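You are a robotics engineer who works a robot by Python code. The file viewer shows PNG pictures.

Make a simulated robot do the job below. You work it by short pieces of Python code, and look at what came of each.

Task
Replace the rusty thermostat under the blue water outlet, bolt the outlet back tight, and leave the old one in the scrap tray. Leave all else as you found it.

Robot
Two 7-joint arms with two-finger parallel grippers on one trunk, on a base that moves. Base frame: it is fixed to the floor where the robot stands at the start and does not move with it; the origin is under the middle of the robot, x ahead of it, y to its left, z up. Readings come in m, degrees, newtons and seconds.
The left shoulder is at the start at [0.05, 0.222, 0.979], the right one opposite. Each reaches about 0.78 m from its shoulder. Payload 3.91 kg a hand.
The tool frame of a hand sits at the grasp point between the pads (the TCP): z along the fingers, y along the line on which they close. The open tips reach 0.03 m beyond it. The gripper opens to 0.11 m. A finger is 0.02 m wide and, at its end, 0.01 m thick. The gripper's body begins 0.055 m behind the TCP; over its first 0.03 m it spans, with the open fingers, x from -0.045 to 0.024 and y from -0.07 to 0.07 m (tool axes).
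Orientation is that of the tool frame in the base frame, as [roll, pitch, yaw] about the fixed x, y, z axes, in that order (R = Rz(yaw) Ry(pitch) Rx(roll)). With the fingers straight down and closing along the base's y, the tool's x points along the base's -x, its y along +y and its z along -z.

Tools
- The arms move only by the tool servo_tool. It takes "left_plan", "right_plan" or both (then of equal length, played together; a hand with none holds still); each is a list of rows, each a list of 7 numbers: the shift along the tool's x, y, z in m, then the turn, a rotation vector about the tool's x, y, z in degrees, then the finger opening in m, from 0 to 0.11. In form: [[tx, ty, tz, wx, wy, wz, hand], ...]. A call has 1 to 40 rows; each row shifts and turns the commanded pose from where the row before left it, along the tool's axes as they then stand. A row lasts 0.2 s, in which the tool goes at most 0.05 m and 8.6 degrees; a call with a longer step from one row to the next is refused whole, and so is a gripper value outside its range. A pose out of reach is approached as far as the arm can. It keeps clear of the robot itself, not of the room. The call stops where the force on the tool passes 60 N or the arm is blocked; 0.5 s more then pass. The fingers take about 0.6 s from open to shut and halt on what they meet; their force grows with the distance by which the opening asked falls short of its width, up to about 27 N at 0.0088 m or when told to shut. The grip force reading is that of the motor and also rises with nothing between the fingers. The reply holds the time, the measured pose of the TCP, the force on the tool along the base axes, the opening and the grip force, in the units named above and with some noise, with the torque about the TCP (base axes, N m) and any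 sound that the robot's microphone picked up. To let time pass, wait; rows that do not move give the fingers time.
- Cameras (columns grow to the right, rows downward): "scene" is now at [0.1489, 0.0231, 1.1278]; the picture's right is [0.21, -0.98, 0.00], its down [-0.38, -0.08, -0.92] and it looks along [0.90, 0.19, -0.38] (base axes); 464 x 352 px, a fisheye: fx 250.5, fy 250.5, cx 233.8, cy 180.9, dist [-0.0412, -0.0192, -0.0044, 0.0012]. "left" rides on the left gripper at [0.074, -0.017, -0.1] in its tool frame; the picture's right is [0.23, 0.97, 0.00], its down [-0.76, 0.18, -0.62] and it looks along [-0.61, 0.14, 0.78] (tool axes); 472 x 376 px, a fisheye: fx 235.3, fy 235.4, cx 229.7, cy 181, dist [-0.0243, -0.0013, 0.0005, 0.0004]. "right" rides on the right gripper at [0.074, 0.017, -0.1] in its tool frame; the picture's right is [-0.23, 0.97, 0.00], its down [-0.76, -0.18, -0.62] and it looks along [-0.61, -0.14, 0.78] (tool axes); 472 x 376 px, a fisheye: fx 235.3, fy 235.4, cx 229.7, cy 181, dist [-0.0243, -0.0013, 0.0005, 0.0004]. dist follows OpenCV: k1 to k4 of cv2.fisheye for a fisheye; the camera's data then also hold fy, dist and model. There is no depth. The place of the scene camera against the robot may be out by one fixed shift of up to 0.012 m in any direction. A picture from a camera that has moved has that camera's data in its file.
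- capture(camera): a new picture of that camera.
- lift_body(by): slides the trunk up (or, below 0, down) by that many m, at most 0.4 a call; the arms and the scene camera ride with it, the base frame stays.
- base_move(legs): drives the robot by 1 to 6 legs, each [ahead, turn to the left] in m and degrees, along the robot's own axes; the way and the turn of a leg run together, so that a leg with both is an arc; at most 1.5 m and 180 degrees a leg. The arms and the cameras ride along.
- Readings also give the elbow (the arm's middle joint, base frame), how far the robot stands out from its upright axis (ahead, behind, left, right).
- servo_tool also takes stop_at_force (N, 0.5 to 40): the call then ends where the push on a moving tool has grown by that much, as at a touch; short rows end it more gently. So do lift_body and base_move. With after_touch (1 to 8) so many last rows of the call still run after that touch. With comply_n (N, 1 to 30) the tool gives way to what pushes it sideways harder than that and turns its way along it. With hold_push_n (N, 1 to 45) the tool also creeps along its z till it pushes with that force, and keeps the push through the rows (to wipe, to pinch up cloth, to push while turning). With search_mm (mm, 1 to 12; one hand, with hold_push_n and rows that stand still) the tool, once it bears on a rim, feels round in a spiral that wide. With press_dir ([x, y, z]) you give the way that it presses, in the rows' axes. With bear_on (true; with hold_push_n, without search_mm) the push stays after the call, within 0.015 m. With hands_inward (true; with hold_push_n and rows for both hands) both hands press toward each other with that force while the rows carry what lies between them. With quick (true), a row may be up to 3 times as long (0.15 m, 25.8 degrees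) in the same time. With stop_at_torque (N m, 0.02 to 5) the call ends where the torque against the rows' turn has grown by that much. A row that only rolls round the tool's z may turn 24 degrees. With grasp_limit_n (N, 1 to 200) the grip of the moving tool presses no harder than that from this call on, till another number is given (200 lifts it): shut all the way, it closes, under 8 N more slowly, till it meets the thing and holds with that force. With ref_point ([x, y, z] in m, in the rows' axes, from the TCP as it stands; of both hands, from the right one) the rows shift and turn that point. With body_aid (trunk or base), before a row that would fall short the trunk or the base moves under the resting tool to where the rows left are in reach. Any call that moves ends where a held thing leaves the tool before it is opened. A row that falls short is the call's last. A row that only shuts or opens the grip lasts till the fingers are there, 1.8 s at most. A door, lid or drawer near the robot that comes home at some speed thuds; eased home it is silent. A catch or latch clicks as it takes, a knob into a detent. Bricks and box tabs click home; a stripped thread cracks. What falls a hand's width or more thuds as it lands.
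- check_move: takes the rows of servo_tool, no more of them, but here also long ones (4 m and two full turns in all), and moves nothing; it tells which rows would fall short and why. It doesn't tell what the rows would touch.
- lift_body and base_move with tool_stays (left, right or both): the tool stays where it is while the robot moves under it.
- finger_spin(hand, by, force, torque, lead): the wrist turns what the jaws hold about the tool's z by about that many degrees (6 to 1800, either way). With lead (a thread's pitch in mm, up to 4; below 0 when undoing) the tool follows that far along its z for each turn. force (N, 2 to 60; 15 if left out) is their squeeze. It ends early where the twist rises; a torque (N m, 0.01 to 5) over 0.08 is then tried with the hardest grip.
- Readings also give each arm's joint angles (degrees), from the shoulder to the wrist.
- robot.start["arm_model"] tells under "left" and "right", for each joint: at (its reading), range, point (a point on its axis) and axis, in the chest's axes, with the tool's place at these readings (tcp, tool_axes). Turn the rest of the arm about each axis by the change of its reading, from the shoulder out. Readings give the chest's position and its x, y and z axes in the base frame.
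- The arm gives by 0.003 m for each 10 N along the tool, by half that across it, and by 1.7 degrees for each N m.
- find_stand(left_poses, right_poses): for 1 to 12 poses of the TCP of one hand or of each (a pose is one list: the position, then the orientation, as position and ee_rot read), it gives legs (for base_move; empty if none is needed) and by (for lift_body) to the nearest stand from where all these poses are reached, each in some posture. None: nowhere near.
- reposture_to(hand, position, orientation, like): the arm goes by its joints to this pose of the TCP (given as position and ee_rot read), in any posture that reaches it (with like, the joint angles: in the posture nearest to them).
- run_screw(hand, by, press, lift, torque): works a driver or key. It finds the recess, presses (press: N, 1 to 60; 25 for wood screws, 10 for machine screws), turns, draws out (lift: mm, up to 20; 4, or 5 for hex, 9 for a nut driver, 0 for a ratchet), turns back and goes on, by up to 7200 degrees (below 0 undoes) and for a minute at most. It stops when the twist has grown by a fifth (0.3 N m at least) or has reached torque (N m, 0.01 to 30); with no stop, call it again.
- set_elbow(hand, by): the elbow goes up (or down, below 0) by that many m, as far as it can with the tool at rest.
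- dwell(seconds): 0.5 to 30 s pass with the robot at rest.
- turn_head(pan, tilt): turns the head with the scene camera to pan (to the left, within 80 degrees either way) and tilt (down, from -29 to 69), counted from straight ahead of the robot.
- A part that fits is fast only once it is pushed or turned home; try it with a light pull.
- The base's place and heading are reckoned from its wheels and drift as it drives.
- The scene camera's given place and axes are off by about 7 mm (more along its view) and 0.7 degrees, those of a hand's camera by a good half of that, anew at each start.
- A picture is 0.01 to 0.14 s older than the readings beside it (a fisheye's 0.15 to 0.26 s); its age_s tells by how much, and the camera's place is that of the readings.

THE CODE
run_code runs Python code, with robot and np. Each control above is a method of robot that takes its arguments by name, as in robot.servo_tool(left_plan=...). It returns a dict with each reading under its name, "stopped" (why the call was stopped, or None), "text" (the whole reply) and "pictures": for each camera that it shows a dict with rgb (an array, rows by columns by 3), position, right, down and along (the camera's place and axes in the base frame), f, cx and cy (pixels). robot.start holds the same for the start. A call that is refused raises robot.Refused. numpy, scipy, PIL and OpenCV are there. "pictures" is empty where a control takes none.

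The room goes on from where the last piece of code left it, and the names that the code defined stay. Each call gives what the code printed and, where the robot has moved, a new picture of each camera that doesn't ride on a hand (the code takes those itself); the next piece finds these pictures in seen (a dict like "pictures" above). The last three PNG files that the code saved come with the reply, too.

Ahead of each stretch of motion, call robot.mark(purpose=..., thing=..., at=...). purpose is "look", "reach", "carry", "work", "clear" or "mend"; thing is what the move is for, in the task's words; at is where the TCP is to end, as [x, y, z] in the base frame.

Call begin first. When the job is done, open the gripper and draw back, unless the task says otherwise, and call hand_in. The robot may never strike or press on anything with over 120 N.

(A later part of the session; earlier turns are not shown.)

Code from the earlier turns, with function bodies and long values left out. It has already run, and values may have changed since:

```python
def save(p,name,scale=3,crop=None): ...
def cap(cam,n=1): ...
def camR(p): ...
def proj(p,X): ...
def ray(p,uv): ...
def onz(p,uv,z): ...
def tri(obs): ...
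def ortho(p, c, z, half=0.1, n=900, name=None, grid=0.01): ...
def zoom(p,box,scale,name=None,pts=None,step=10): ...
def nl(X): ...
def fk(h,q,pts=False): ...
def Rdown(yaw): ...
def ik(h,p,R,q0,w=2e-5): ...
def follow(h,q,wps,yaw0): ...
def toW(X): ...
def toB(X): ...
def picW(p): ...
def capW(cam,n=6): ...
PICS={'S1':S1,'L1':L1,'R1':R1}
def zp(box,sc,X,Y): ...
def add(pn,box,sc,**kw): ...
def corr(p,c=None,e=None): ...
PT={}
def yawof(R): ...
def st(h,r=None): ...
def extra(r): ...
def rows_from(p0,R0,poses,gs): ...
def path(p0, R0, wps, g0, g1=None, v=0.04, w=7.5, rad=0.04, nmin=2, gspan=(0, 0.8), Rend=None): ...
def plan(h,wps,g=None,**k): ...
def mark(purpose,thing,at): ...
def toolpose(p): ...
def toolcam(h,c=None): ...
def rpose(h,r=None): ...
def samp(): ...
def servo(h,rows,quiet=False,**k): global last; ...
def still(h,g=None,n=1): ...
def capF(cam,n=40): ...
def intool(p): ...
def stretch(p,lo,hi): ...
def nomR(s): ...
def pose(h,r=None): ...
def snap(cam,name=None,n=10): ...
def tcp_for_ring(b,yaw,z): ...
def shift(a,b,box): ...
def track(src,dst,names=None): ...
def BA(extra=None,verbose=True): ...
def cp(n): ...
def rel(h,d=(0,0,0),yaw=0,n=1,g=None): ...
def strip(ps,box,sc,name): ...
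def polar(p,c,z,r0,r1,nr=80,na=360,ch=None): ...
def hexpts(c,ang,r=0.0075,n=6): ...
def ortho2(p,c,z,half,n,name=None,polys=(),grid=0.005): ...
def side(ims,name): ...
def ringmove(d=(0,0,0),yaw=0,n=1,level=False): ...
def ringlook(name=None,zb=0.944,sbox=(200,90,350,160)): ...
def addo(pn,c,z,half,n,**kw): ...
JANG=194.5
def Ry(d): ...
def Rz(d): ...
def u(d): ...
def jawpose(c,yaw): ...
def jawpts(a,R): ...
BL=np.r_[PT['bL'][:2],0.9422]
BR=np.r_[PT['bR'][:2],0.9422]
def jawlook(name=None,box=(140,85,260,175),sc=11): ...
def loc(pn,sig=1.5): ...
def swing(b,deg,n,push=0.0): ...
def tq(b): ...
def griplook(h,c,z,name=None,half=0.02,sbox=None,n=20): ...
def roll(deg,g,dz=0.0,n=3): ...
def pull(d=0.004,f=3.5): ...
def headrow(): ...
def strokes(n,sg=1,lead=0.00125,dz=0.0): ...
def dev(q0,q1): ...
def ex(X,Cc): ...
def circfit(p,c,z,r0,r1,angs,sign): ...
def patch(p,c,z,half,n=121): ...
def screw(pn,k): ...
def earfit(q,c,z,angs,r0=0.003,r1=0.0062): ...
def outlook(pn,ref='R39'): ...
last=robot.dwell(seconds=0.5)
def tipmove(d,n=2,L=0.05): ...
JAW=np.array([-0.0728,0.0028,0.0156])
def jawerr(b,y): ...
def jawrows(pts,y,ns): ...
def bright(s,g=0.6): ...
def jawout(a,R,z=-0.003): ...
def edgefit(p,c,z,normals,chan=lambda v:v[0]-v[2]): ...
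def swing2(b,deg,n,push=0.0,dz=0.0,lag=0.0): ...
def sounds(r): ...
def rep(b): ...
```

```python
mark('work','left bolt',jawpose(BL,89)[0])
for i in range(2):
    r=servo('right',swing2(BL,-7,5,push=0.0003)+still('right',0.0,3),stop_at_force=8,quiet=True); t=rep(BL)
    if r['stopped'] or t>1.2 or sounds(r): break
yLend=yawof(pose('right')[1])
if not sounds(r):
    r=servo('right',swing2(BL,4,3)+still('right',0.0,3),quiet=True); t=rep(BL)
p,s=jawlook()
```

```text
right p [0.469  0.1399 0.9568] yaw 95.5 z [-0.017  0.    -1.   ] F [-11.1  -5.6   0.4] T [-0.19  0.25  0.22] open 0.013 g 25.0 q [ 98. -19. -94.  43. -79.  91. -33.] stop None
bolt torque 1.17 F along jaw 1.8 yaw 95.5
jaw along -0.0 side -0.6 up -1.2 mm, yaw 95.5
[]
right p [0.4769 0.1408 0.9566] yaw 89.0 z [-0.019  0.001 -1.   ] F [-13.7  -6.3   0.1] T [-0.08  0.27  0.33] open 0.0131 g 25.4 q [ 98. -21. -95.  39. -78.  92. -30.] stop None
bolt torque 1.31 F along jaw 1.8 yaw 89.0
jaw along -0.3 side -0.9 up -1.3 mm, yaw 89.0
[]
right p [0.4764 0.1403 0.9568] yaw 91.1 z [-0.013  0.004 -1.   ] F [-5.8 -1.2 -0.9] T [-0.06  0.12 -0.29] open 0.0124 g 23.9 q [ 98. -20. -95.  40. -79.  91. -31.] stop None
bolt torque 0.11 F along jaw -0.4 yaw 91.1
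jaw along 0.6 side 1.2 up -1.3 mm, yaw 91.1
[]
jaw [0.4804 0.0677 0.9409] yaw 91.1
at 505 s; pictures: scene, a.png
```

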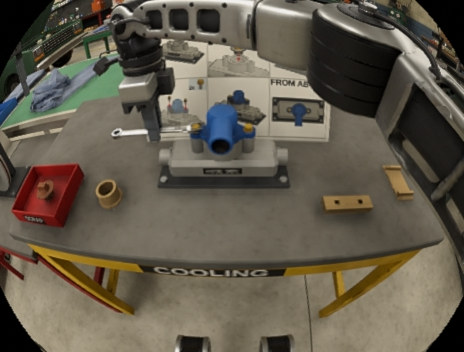

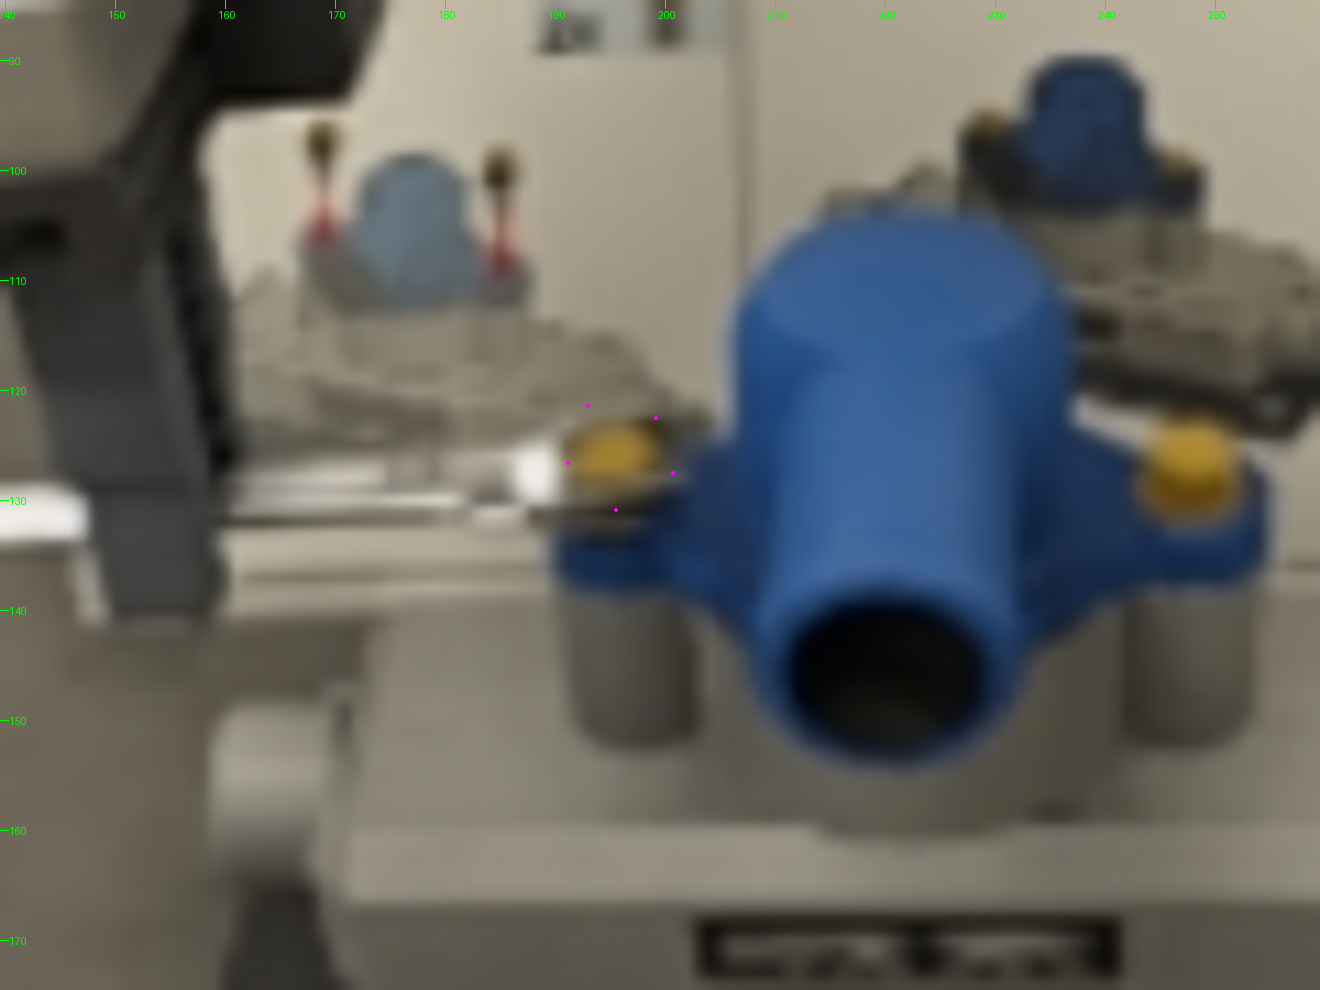

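```python
p=snap('right','afterL',16); s=snap('scene','afterLs',30); a,R=p['tool']
side([zoom(PICS['preL'],(150,0,290,200),5),zoom(p,(150,0,290,200),5)],'a.png')
line=np.array([a+R@np.array([x,0,0.0135]) for x in (0.0786,0.05,0.025,0,-0.025,-0.05)])
zoom(s,(100,105,215,150),13,'b.png',pts=proj(corr(s),np.vstack([line,jawpts(a,R)])))
print([robot.capture(camera='right').get('right_opening') for i in range(3)])
```

```text
[None, None, None]
at 505 s; pictures: a.png, b.png
```

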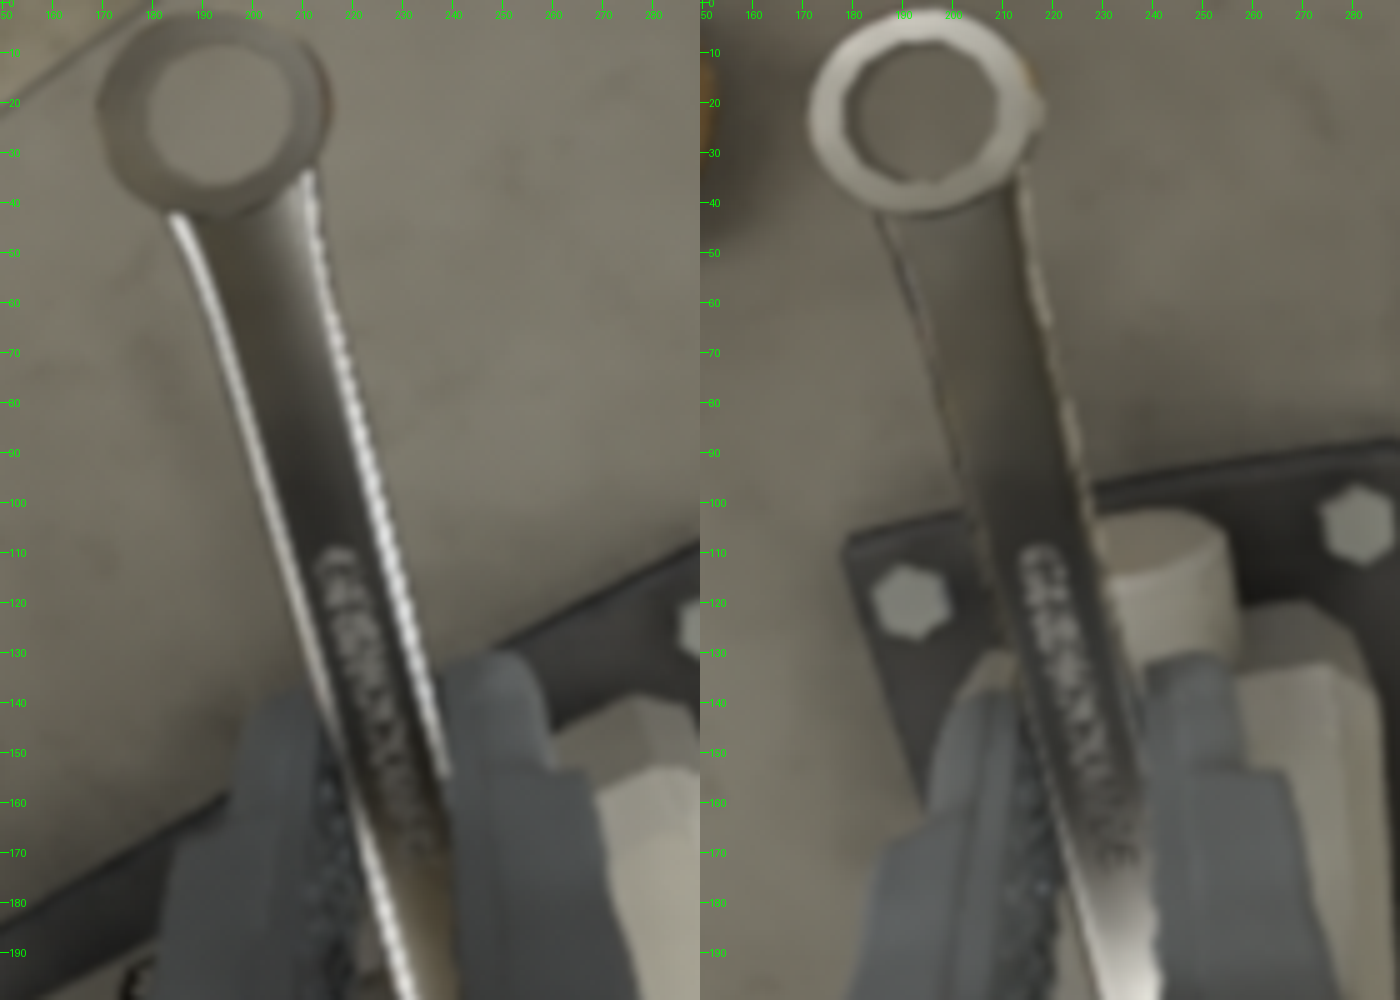

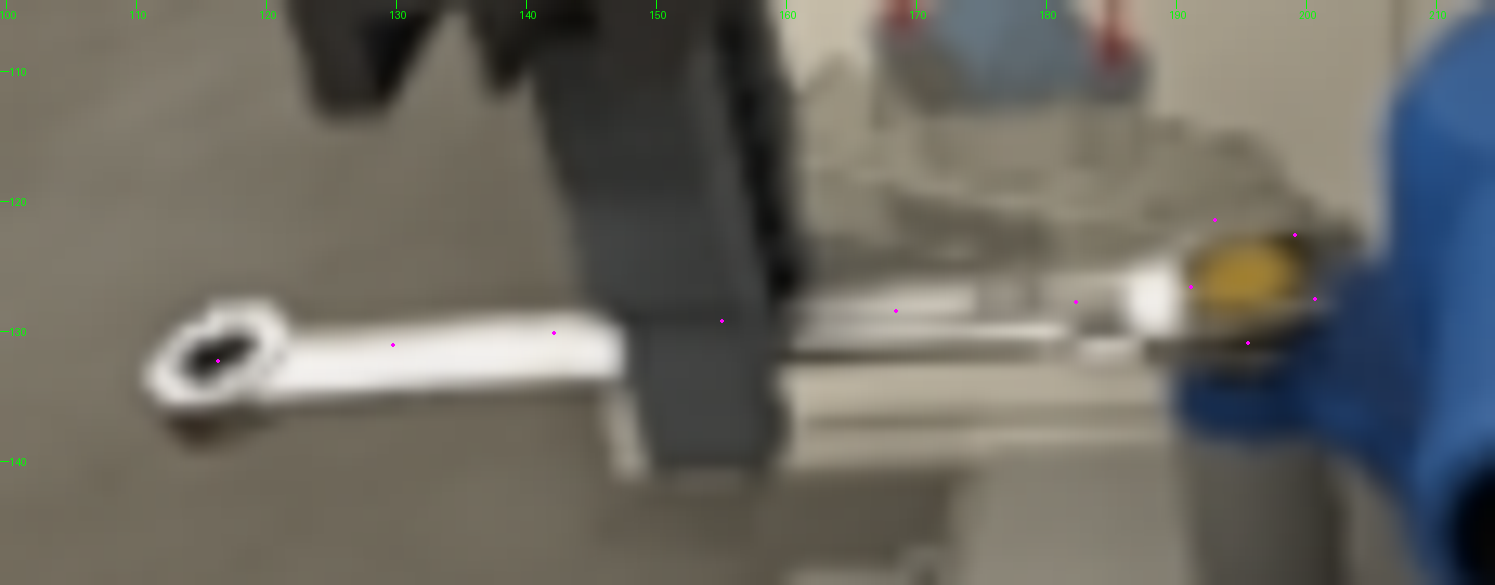

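```python
y=94.0; f=u(y+JANG); sd=u(y+JANG+90)
c=BL-0.0006*sd+np.array([0,0,-0.0005])
mark('clear','left bolt',jawpose(c-0.024*f,y)[0])
a,R=pose('right'); j=a+R@JAW; out=[]
for t in (0.5,1.0):
    Q=Rz((y-yawof(R))*t)@R; out.append((j+(c-j)*t-Q@JAW,Q))
for t in np.arange(1,9)/8: out.append((c-0.024*t*f-Q@JAW,Q))
r=servo('right',rows_from(a,R,out,[0.0]*len(out)),stop_at_force=9)
jawerr(BL,y)
p,s=jawlook('offL',box=(90,85,260,175),sc=8)
side([zoom(PICS['preL'],(150,0,290,200),4),zoom(p,(150,0,290,200),4)],'b.png')
```

```text
right p [0.4635 0.1618 0.9586] yaw 94.8 z [-0.005  0.007 -1.   ] F [ 0.2 -0.3 -1.1] T [ 0.02 -0.01 -0.01] open 0.0124 g 24.0 q [ 96. -24. -90.  38. -84.  93. -33.] stop None
   > right joints allow a turn about the tool's z of: [200.0, -140.0]
jaw along -22.7 side 0.5 up 0.3 mm, yaw 94.8
jaw [0.4723 0.0896 0.9425] yaw 94.8
at 508 s; pictures: scene, a.png, b.png
```

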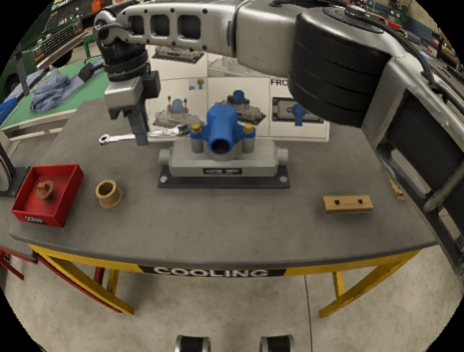

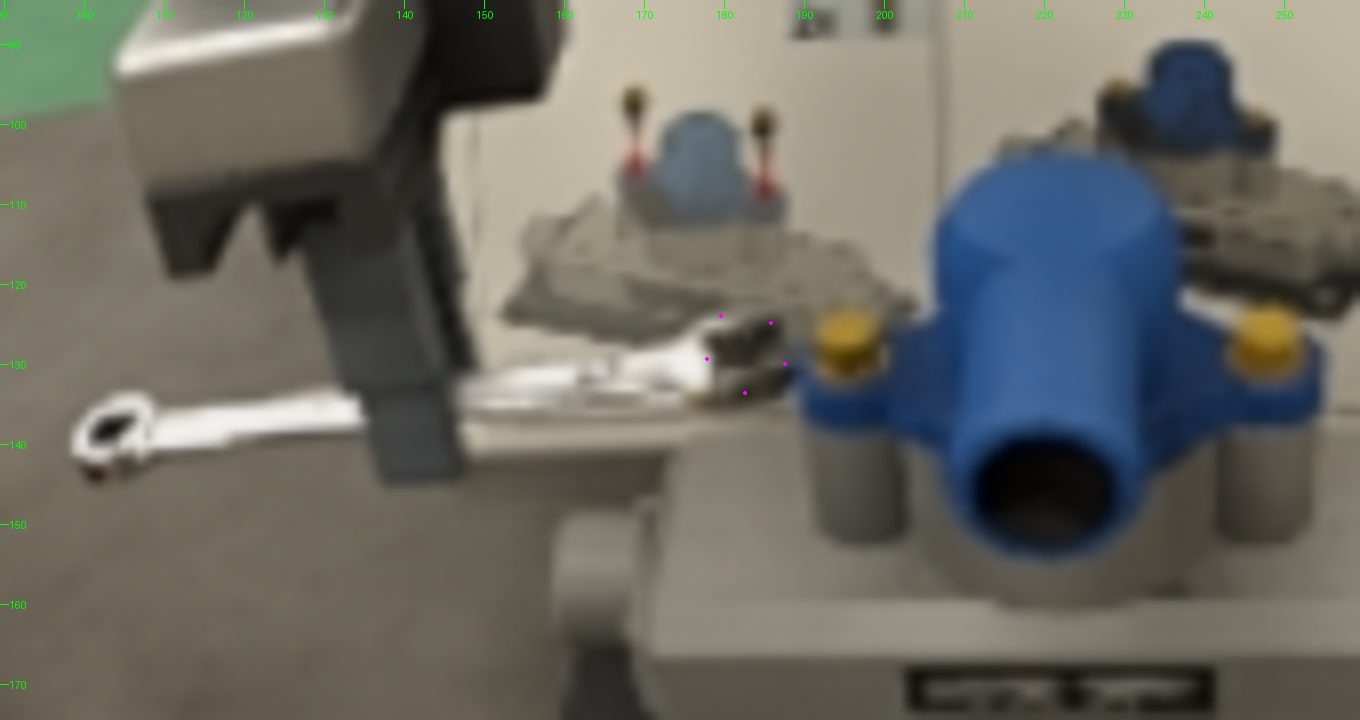

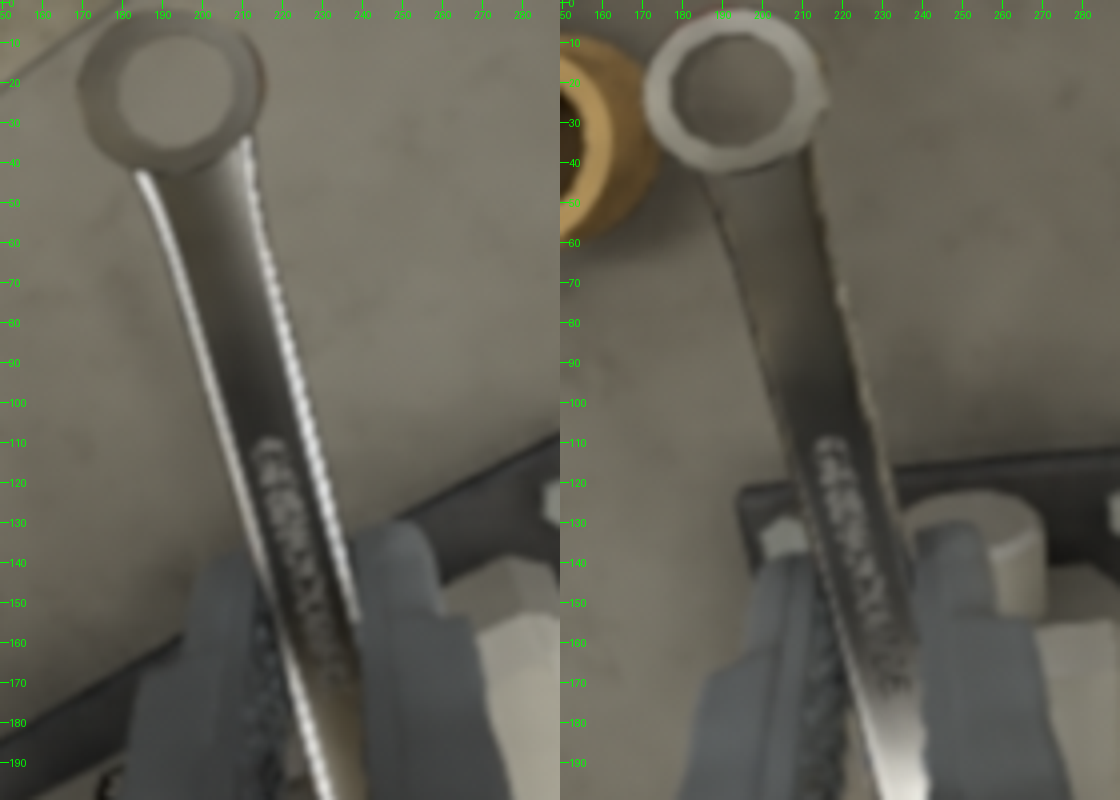

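```python
yR=218.2; f=u(yR+JANG); sd=u(yR+JANG+90)
pre,Rp=jawpose(BR-0.021*f-0.0003*sd+np.array([0,0,0.001]),yR); on,_=jawpose(BR,yR); print(pre,on)
a,R=pose('right')
mark('carry','wrench',on)
rows=plan('right',[((a[0]-0.012,a[1],1.02),100),((0.39,0.06,1.04),None),((pre[0],pre[1]-0.004,1.035),216),(pre,yR)],v=0.02,w=5.5,rad=0.02)
print(len(rows), robot.check_move(right_plan=rows)['text'])
r=servo('right',rows+still('right',0.0,2))
jawerr(BR,yR)
p,s=jawlook('preR',box=(195,85,365,205),sc=8); a,R=p['tool']
hexR=np.array([PT['bR']+0.0069*u(53.5+60*k) for k in range(6)]); boxR=(236,116,272,150)
ring=a+R@np.array([0.0786,0,0.0135]); c=proj(corr(s),ring)[0].astype(int)
side([zoom(bright(s),boxR,22,pts=proj(corr(s),np.vstack([jawout(a,R),hexR]))),zoom(s,(c[0]-25,c[1]-25,c[0]+25,c[1]+25),12,pts=proj(corr(s),np.array([ring])))],'b.png')
```

```text
[ 0.4107 -0.0865  0.9588] [ 0.4232 -0.0696  0.9578]
36 every row is in reach
right p [ 0.4111 -0.0866  0.9573] yaw -141.8 z [-0.     0.001 -1.   ] F [-0.7 -0.3 -1.4] T [-0.02 -0.02 -0.02] open 0.0124 g 24.7 q [  95.   31.  -87.  105.  -85.   94. -144.] stop None
   > left_mean force: [-0.09, 0.07, -0.39]
   > right_mean force: [-0.19, -0.22, -0.64]
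   > right joints allow a turn about the tool's z of: [320.0, -20.0]
jaw along -20.8 side -0.7 up -0.5 mm, yaw -141.8
jaw [ 0.4665 -0.0394  0.9417] yaw -141.8
at 516 s; pictures: scene, a.png, b.png
```

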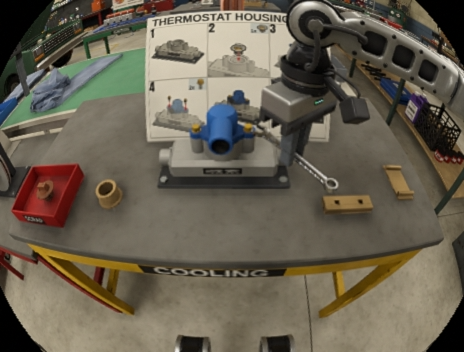

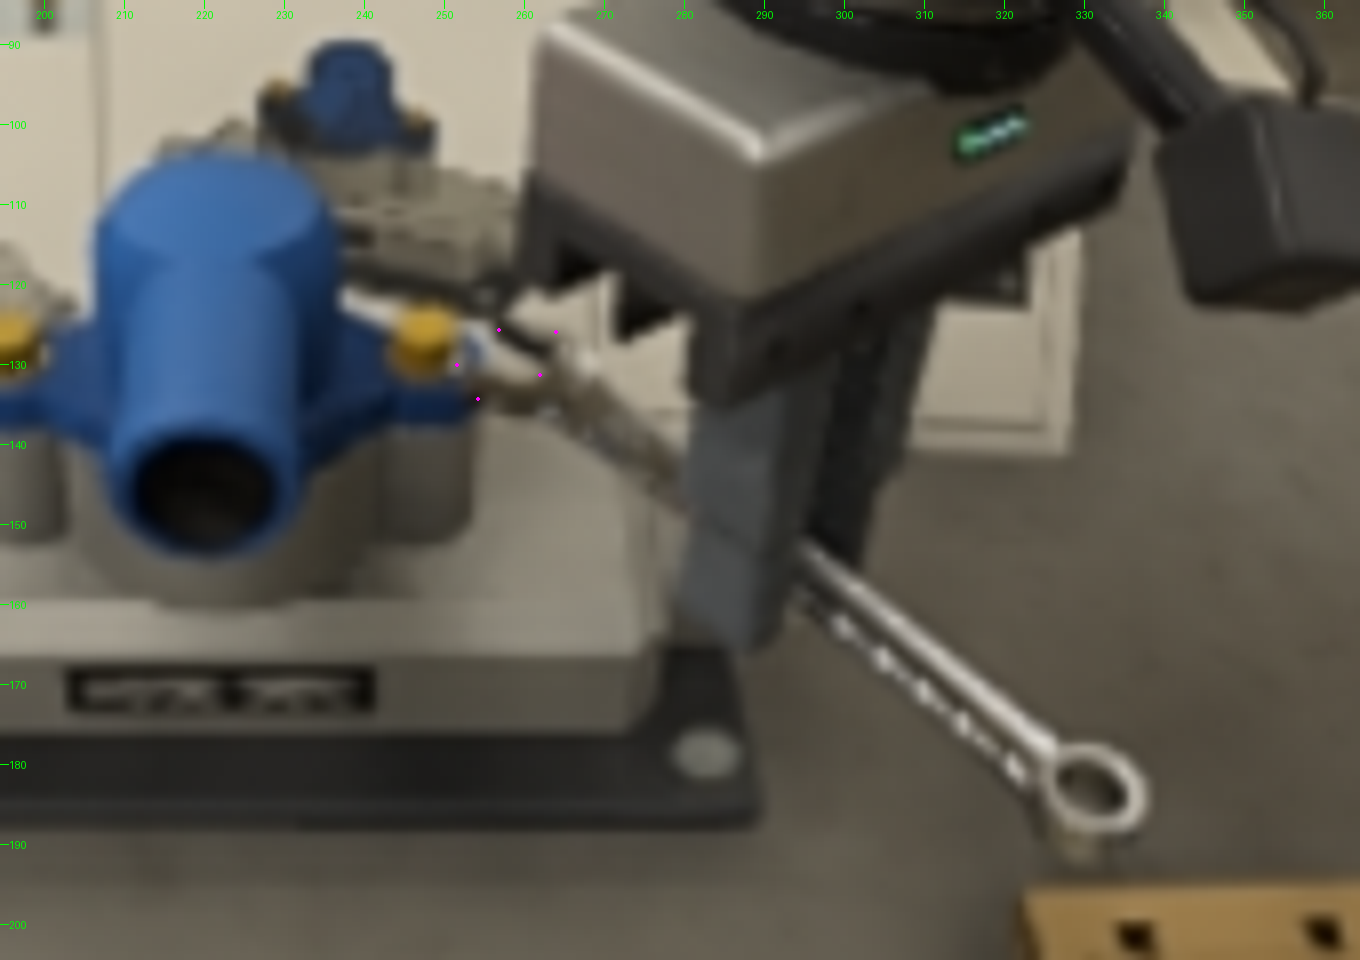

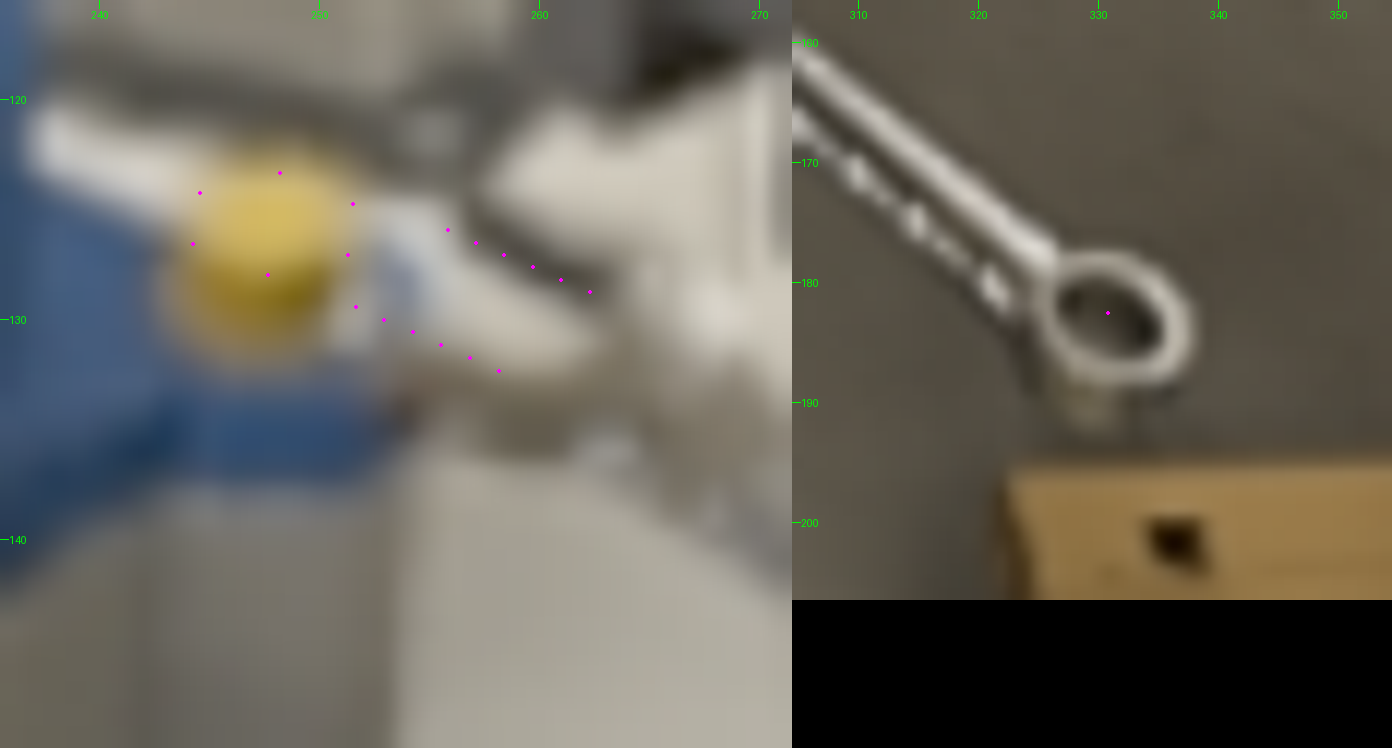

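```python
dz=np.array([0,0,-0.0005])
r=servo('right',jawrows([BR-0.016*f-0.0001*sd+dz,BR+0.0015*f-0.0001*sd+dz],yR,[3,12]),stop_at_force=7)
jawerr(BR,yR)
def lookR(name=None):
    p,s=jawlook(name,box=(195,85,365,205),sc=8); a,R=p['tool']
    ring=a+R@np.array([0.0786,0,0.0135]); c=proj(corr(s),ring)[0].astype(int)
    side([zoom(bright(s),(232,114,268,148),22,pts=proj(corr(s),np.vstack([jawout(a,R),hexR]))),zoom(s,(c[0]-25,c[1]-25,c[0]+25,c[1]+25),12,pts=proj(corr(s),np.array([ring])))],'b.png'); return p,s
p,s=lookR()
```

```text
right p [ 0.4221 -0.0697  0.9571] yaw -142.1 z [-0.003 -0.001 -1.   ] F [-0.8 -3.8 -0.4] T [-0.11  0.06 -0.19] open 0.0124 g 24.5 q [  95.   27.  -87.  100.  -85.   94. -144.] stop None
   > right joints allow a turn about the tool's z of: [320.0, -20.0]
jaw along -0.8 side 0.4 up -0.9 mm, yaw -142.1
jaw [ 0.4778 -0.0228  0.9413] yaw -142.1
at 519 s; pictures: scene, a.png, b.png
```

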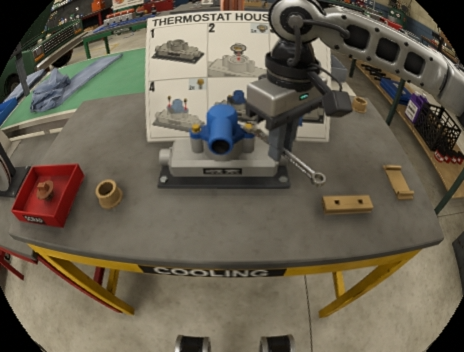

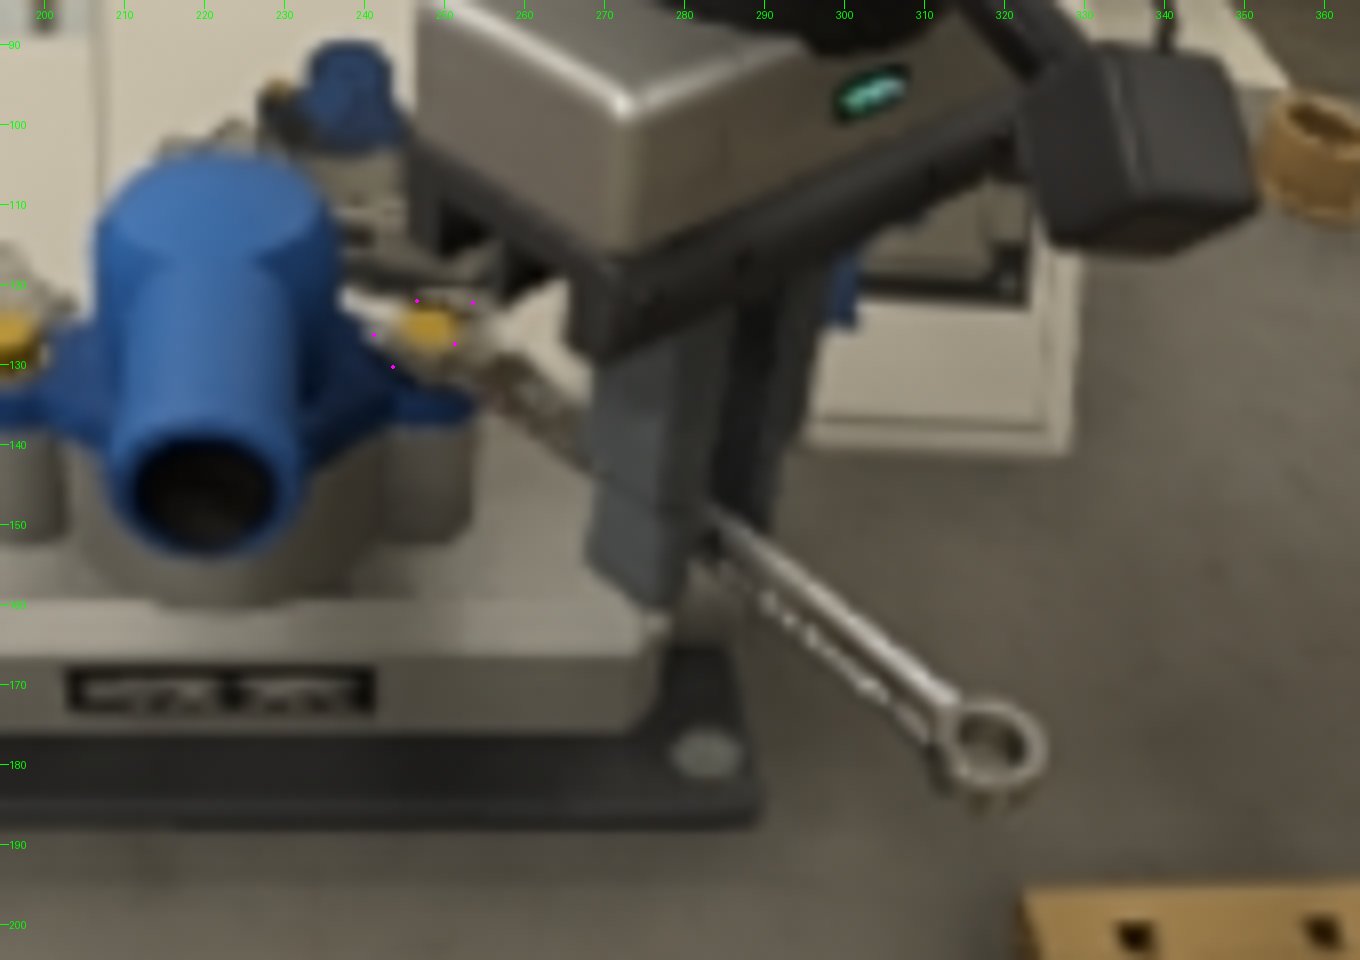

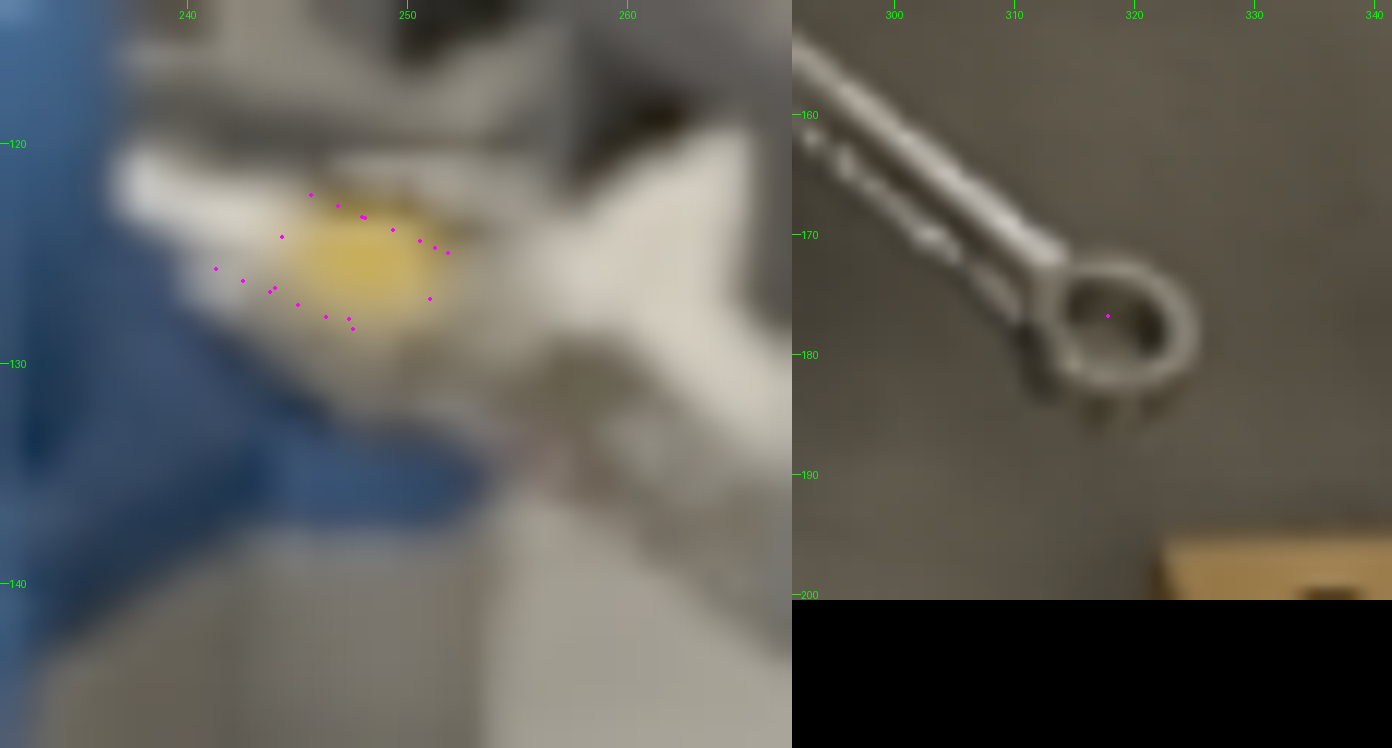

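```python
a,R=pose('right')
for y in (240,243,246,250,255):
    f2=u(y+JANG); P1=jawpose(BR-0.022*f2,y); P2=jawpose(BR,y)
    print(y, robot.check_move(right_plan=rows_from(a,R,[P1,P2],[0,0]))['text'][:300])
ortho2(corr(PICS['seatR']),(0.45,0.01),0.957,0.06,1000,'a.png',grid=0.005)
ortho2(corr(PICS['seatL']),(0.45,0.03),0.957,0.06,1000,'b.png',grid=0.005)
```

```text
240 every row is in reach
243 right hand would fall short: row 1, 2 (row 1: joint 7 at its end (1 is at the shoulder); short by 0.005 m and 3.0 degrees; another posture of the arm reaches the last pose; with body_aid the robot looks for a place from which the rows are in reach)
246 right hand would fall short: row 1, 2 (row 1: joint 7 at its end (1 is at the shoulder); short by 0.011 m and 6.0 degrees; another posture of the arm reaches the last pose; with body_aid the robot looks for a place from which the rows are in reach)
250 right hand would fall short: row 1, 2 (row 1: joint 7 at its end (1 is at the shoulder); short by 0.017 m and 10.0 degrees; another posture of the arm reaches the last pose; with body_aid the robot looks for a place from which the rows are in reach)
255 right hand would fall short: row 1, 2 (row 1: joint 7 at its end (1 is at the shoulder); short by 0.025 m and 15.0 degrees; another posture of the arm reaches the last pose; with body_aid the robot looks for a place from which the rows are in reach)
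at 519 s; pictures: scene, a.png, b.png
```

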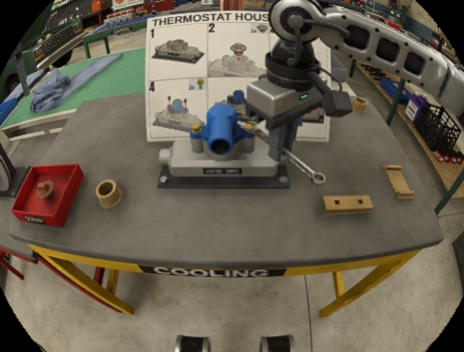

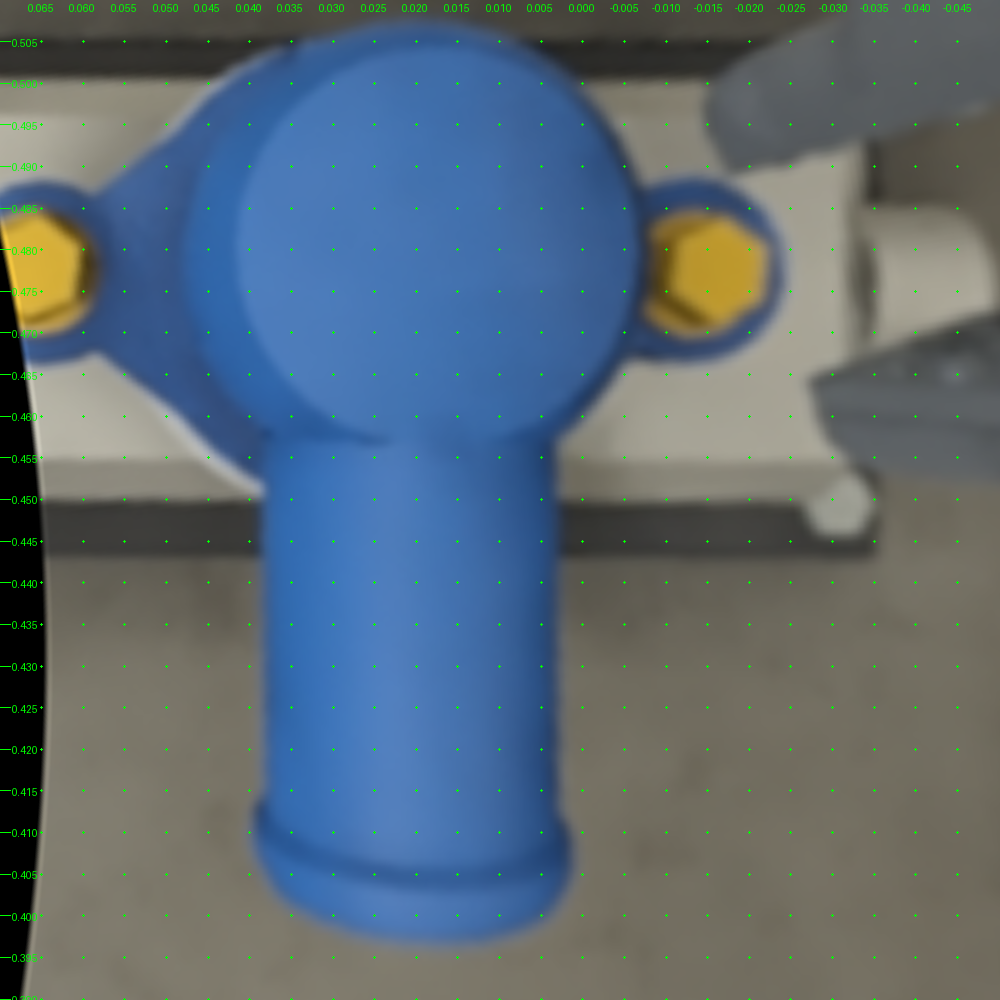

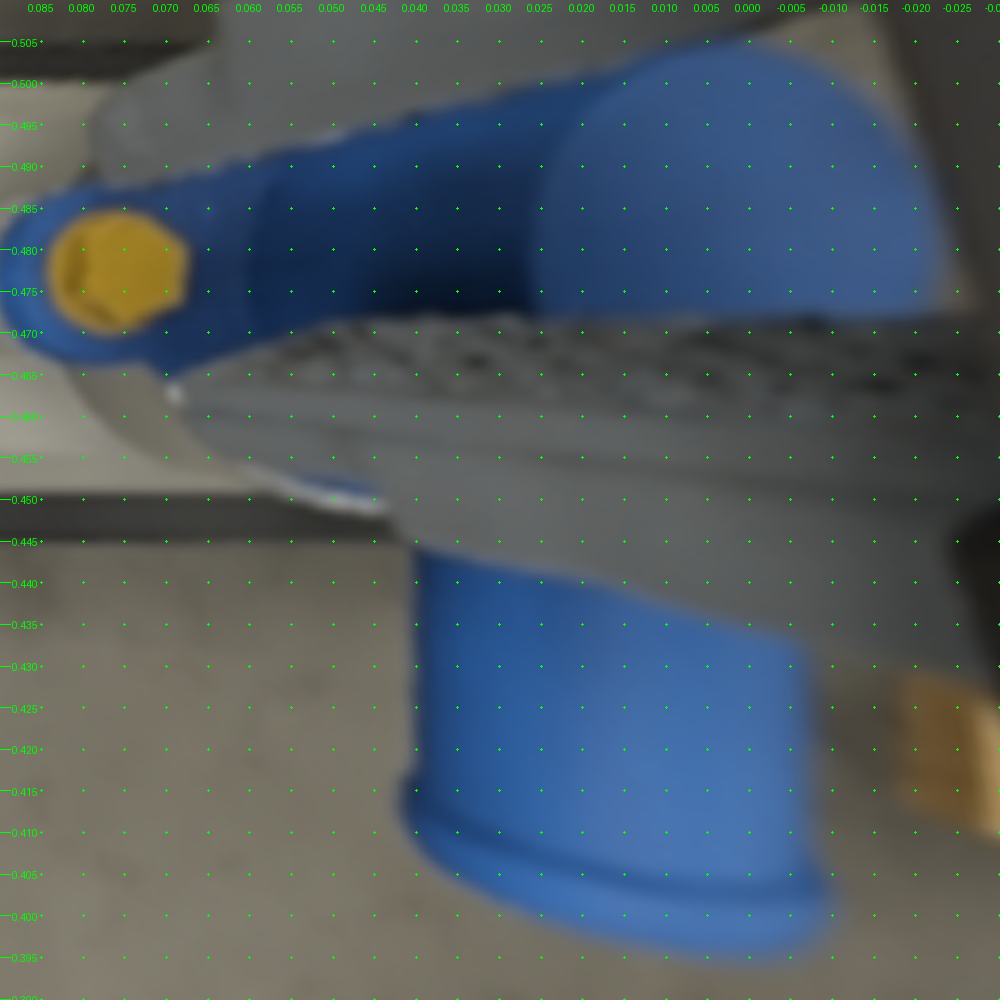

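```python
mark('work','right bolt',jawpose(BR,177)[0])
BR2=BR+np.array([-0.0002,-0.0004,0])
for i in range(3):
    r=servo('right',swing2(BR2,-12,7,dz=0.0001)+still('right',0.0,2),stop_at_force=8,quiet=True); t=rep(BR)
    if r['stopped'] or t>1.2 or sounds(r): break
p,s=lookR(); zoom(p,(150,60,400,260),5,'c.png')
```

```text
right p [ 0.4149 -0.0567  0.9574] yaw -154.1 z [-0.    -0.002 -1.   ] F [-0.4 -6.4 -1.7] T [-0.17  0.11 -0.11] open 0.0124 g 24.1 q [  96.   25.  -89.  101.  -84.   93. -130.] stop None
bolt torque 0.24 F along jaw -4.3 yaw -154.1
jaw along 0.4 side -0.4 up -0.5 mm, yaw -154.1
[]
right p [ 0.4085 -0.0437  0.9579] yaw -165.9 z [-0.002 -0.011 -1.   ] F [-0.7 -7.7 -0.9] T [-0.12  0.03 -0.06] open 0.0124 g 24.4 q [  96.   23.  -89.  100.  -84.   93. -116.] stop None
bolt torque 0.52 F along jaw -4.0 yaw -165.9
jaw along -0.7 side -0.8 up -0.2 mm, yaw -165.9
[]
right p [ 0.4056 -0.029   0.9572] yaw -177.9 z [ 0.   -0.01 -1.  ] F [ 1.8 -9.  -0.6] T [-0.18 -0.01  0.13] open 0.0124 g 24.1 q [  97.   20.  -89.  100.  -84.   93. -103.] stop None
bolt torque 0.80 F along jaw -0.8 yaw -177.9
jaw along -0.7 side -1.2 up -0.6 mm, yaw -177.9
[]
jaw [ 0.4783 -0.0237  0.9416] yaw -177.9
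at 525 s; pictures: scene, a.png, b.png, c.png
```

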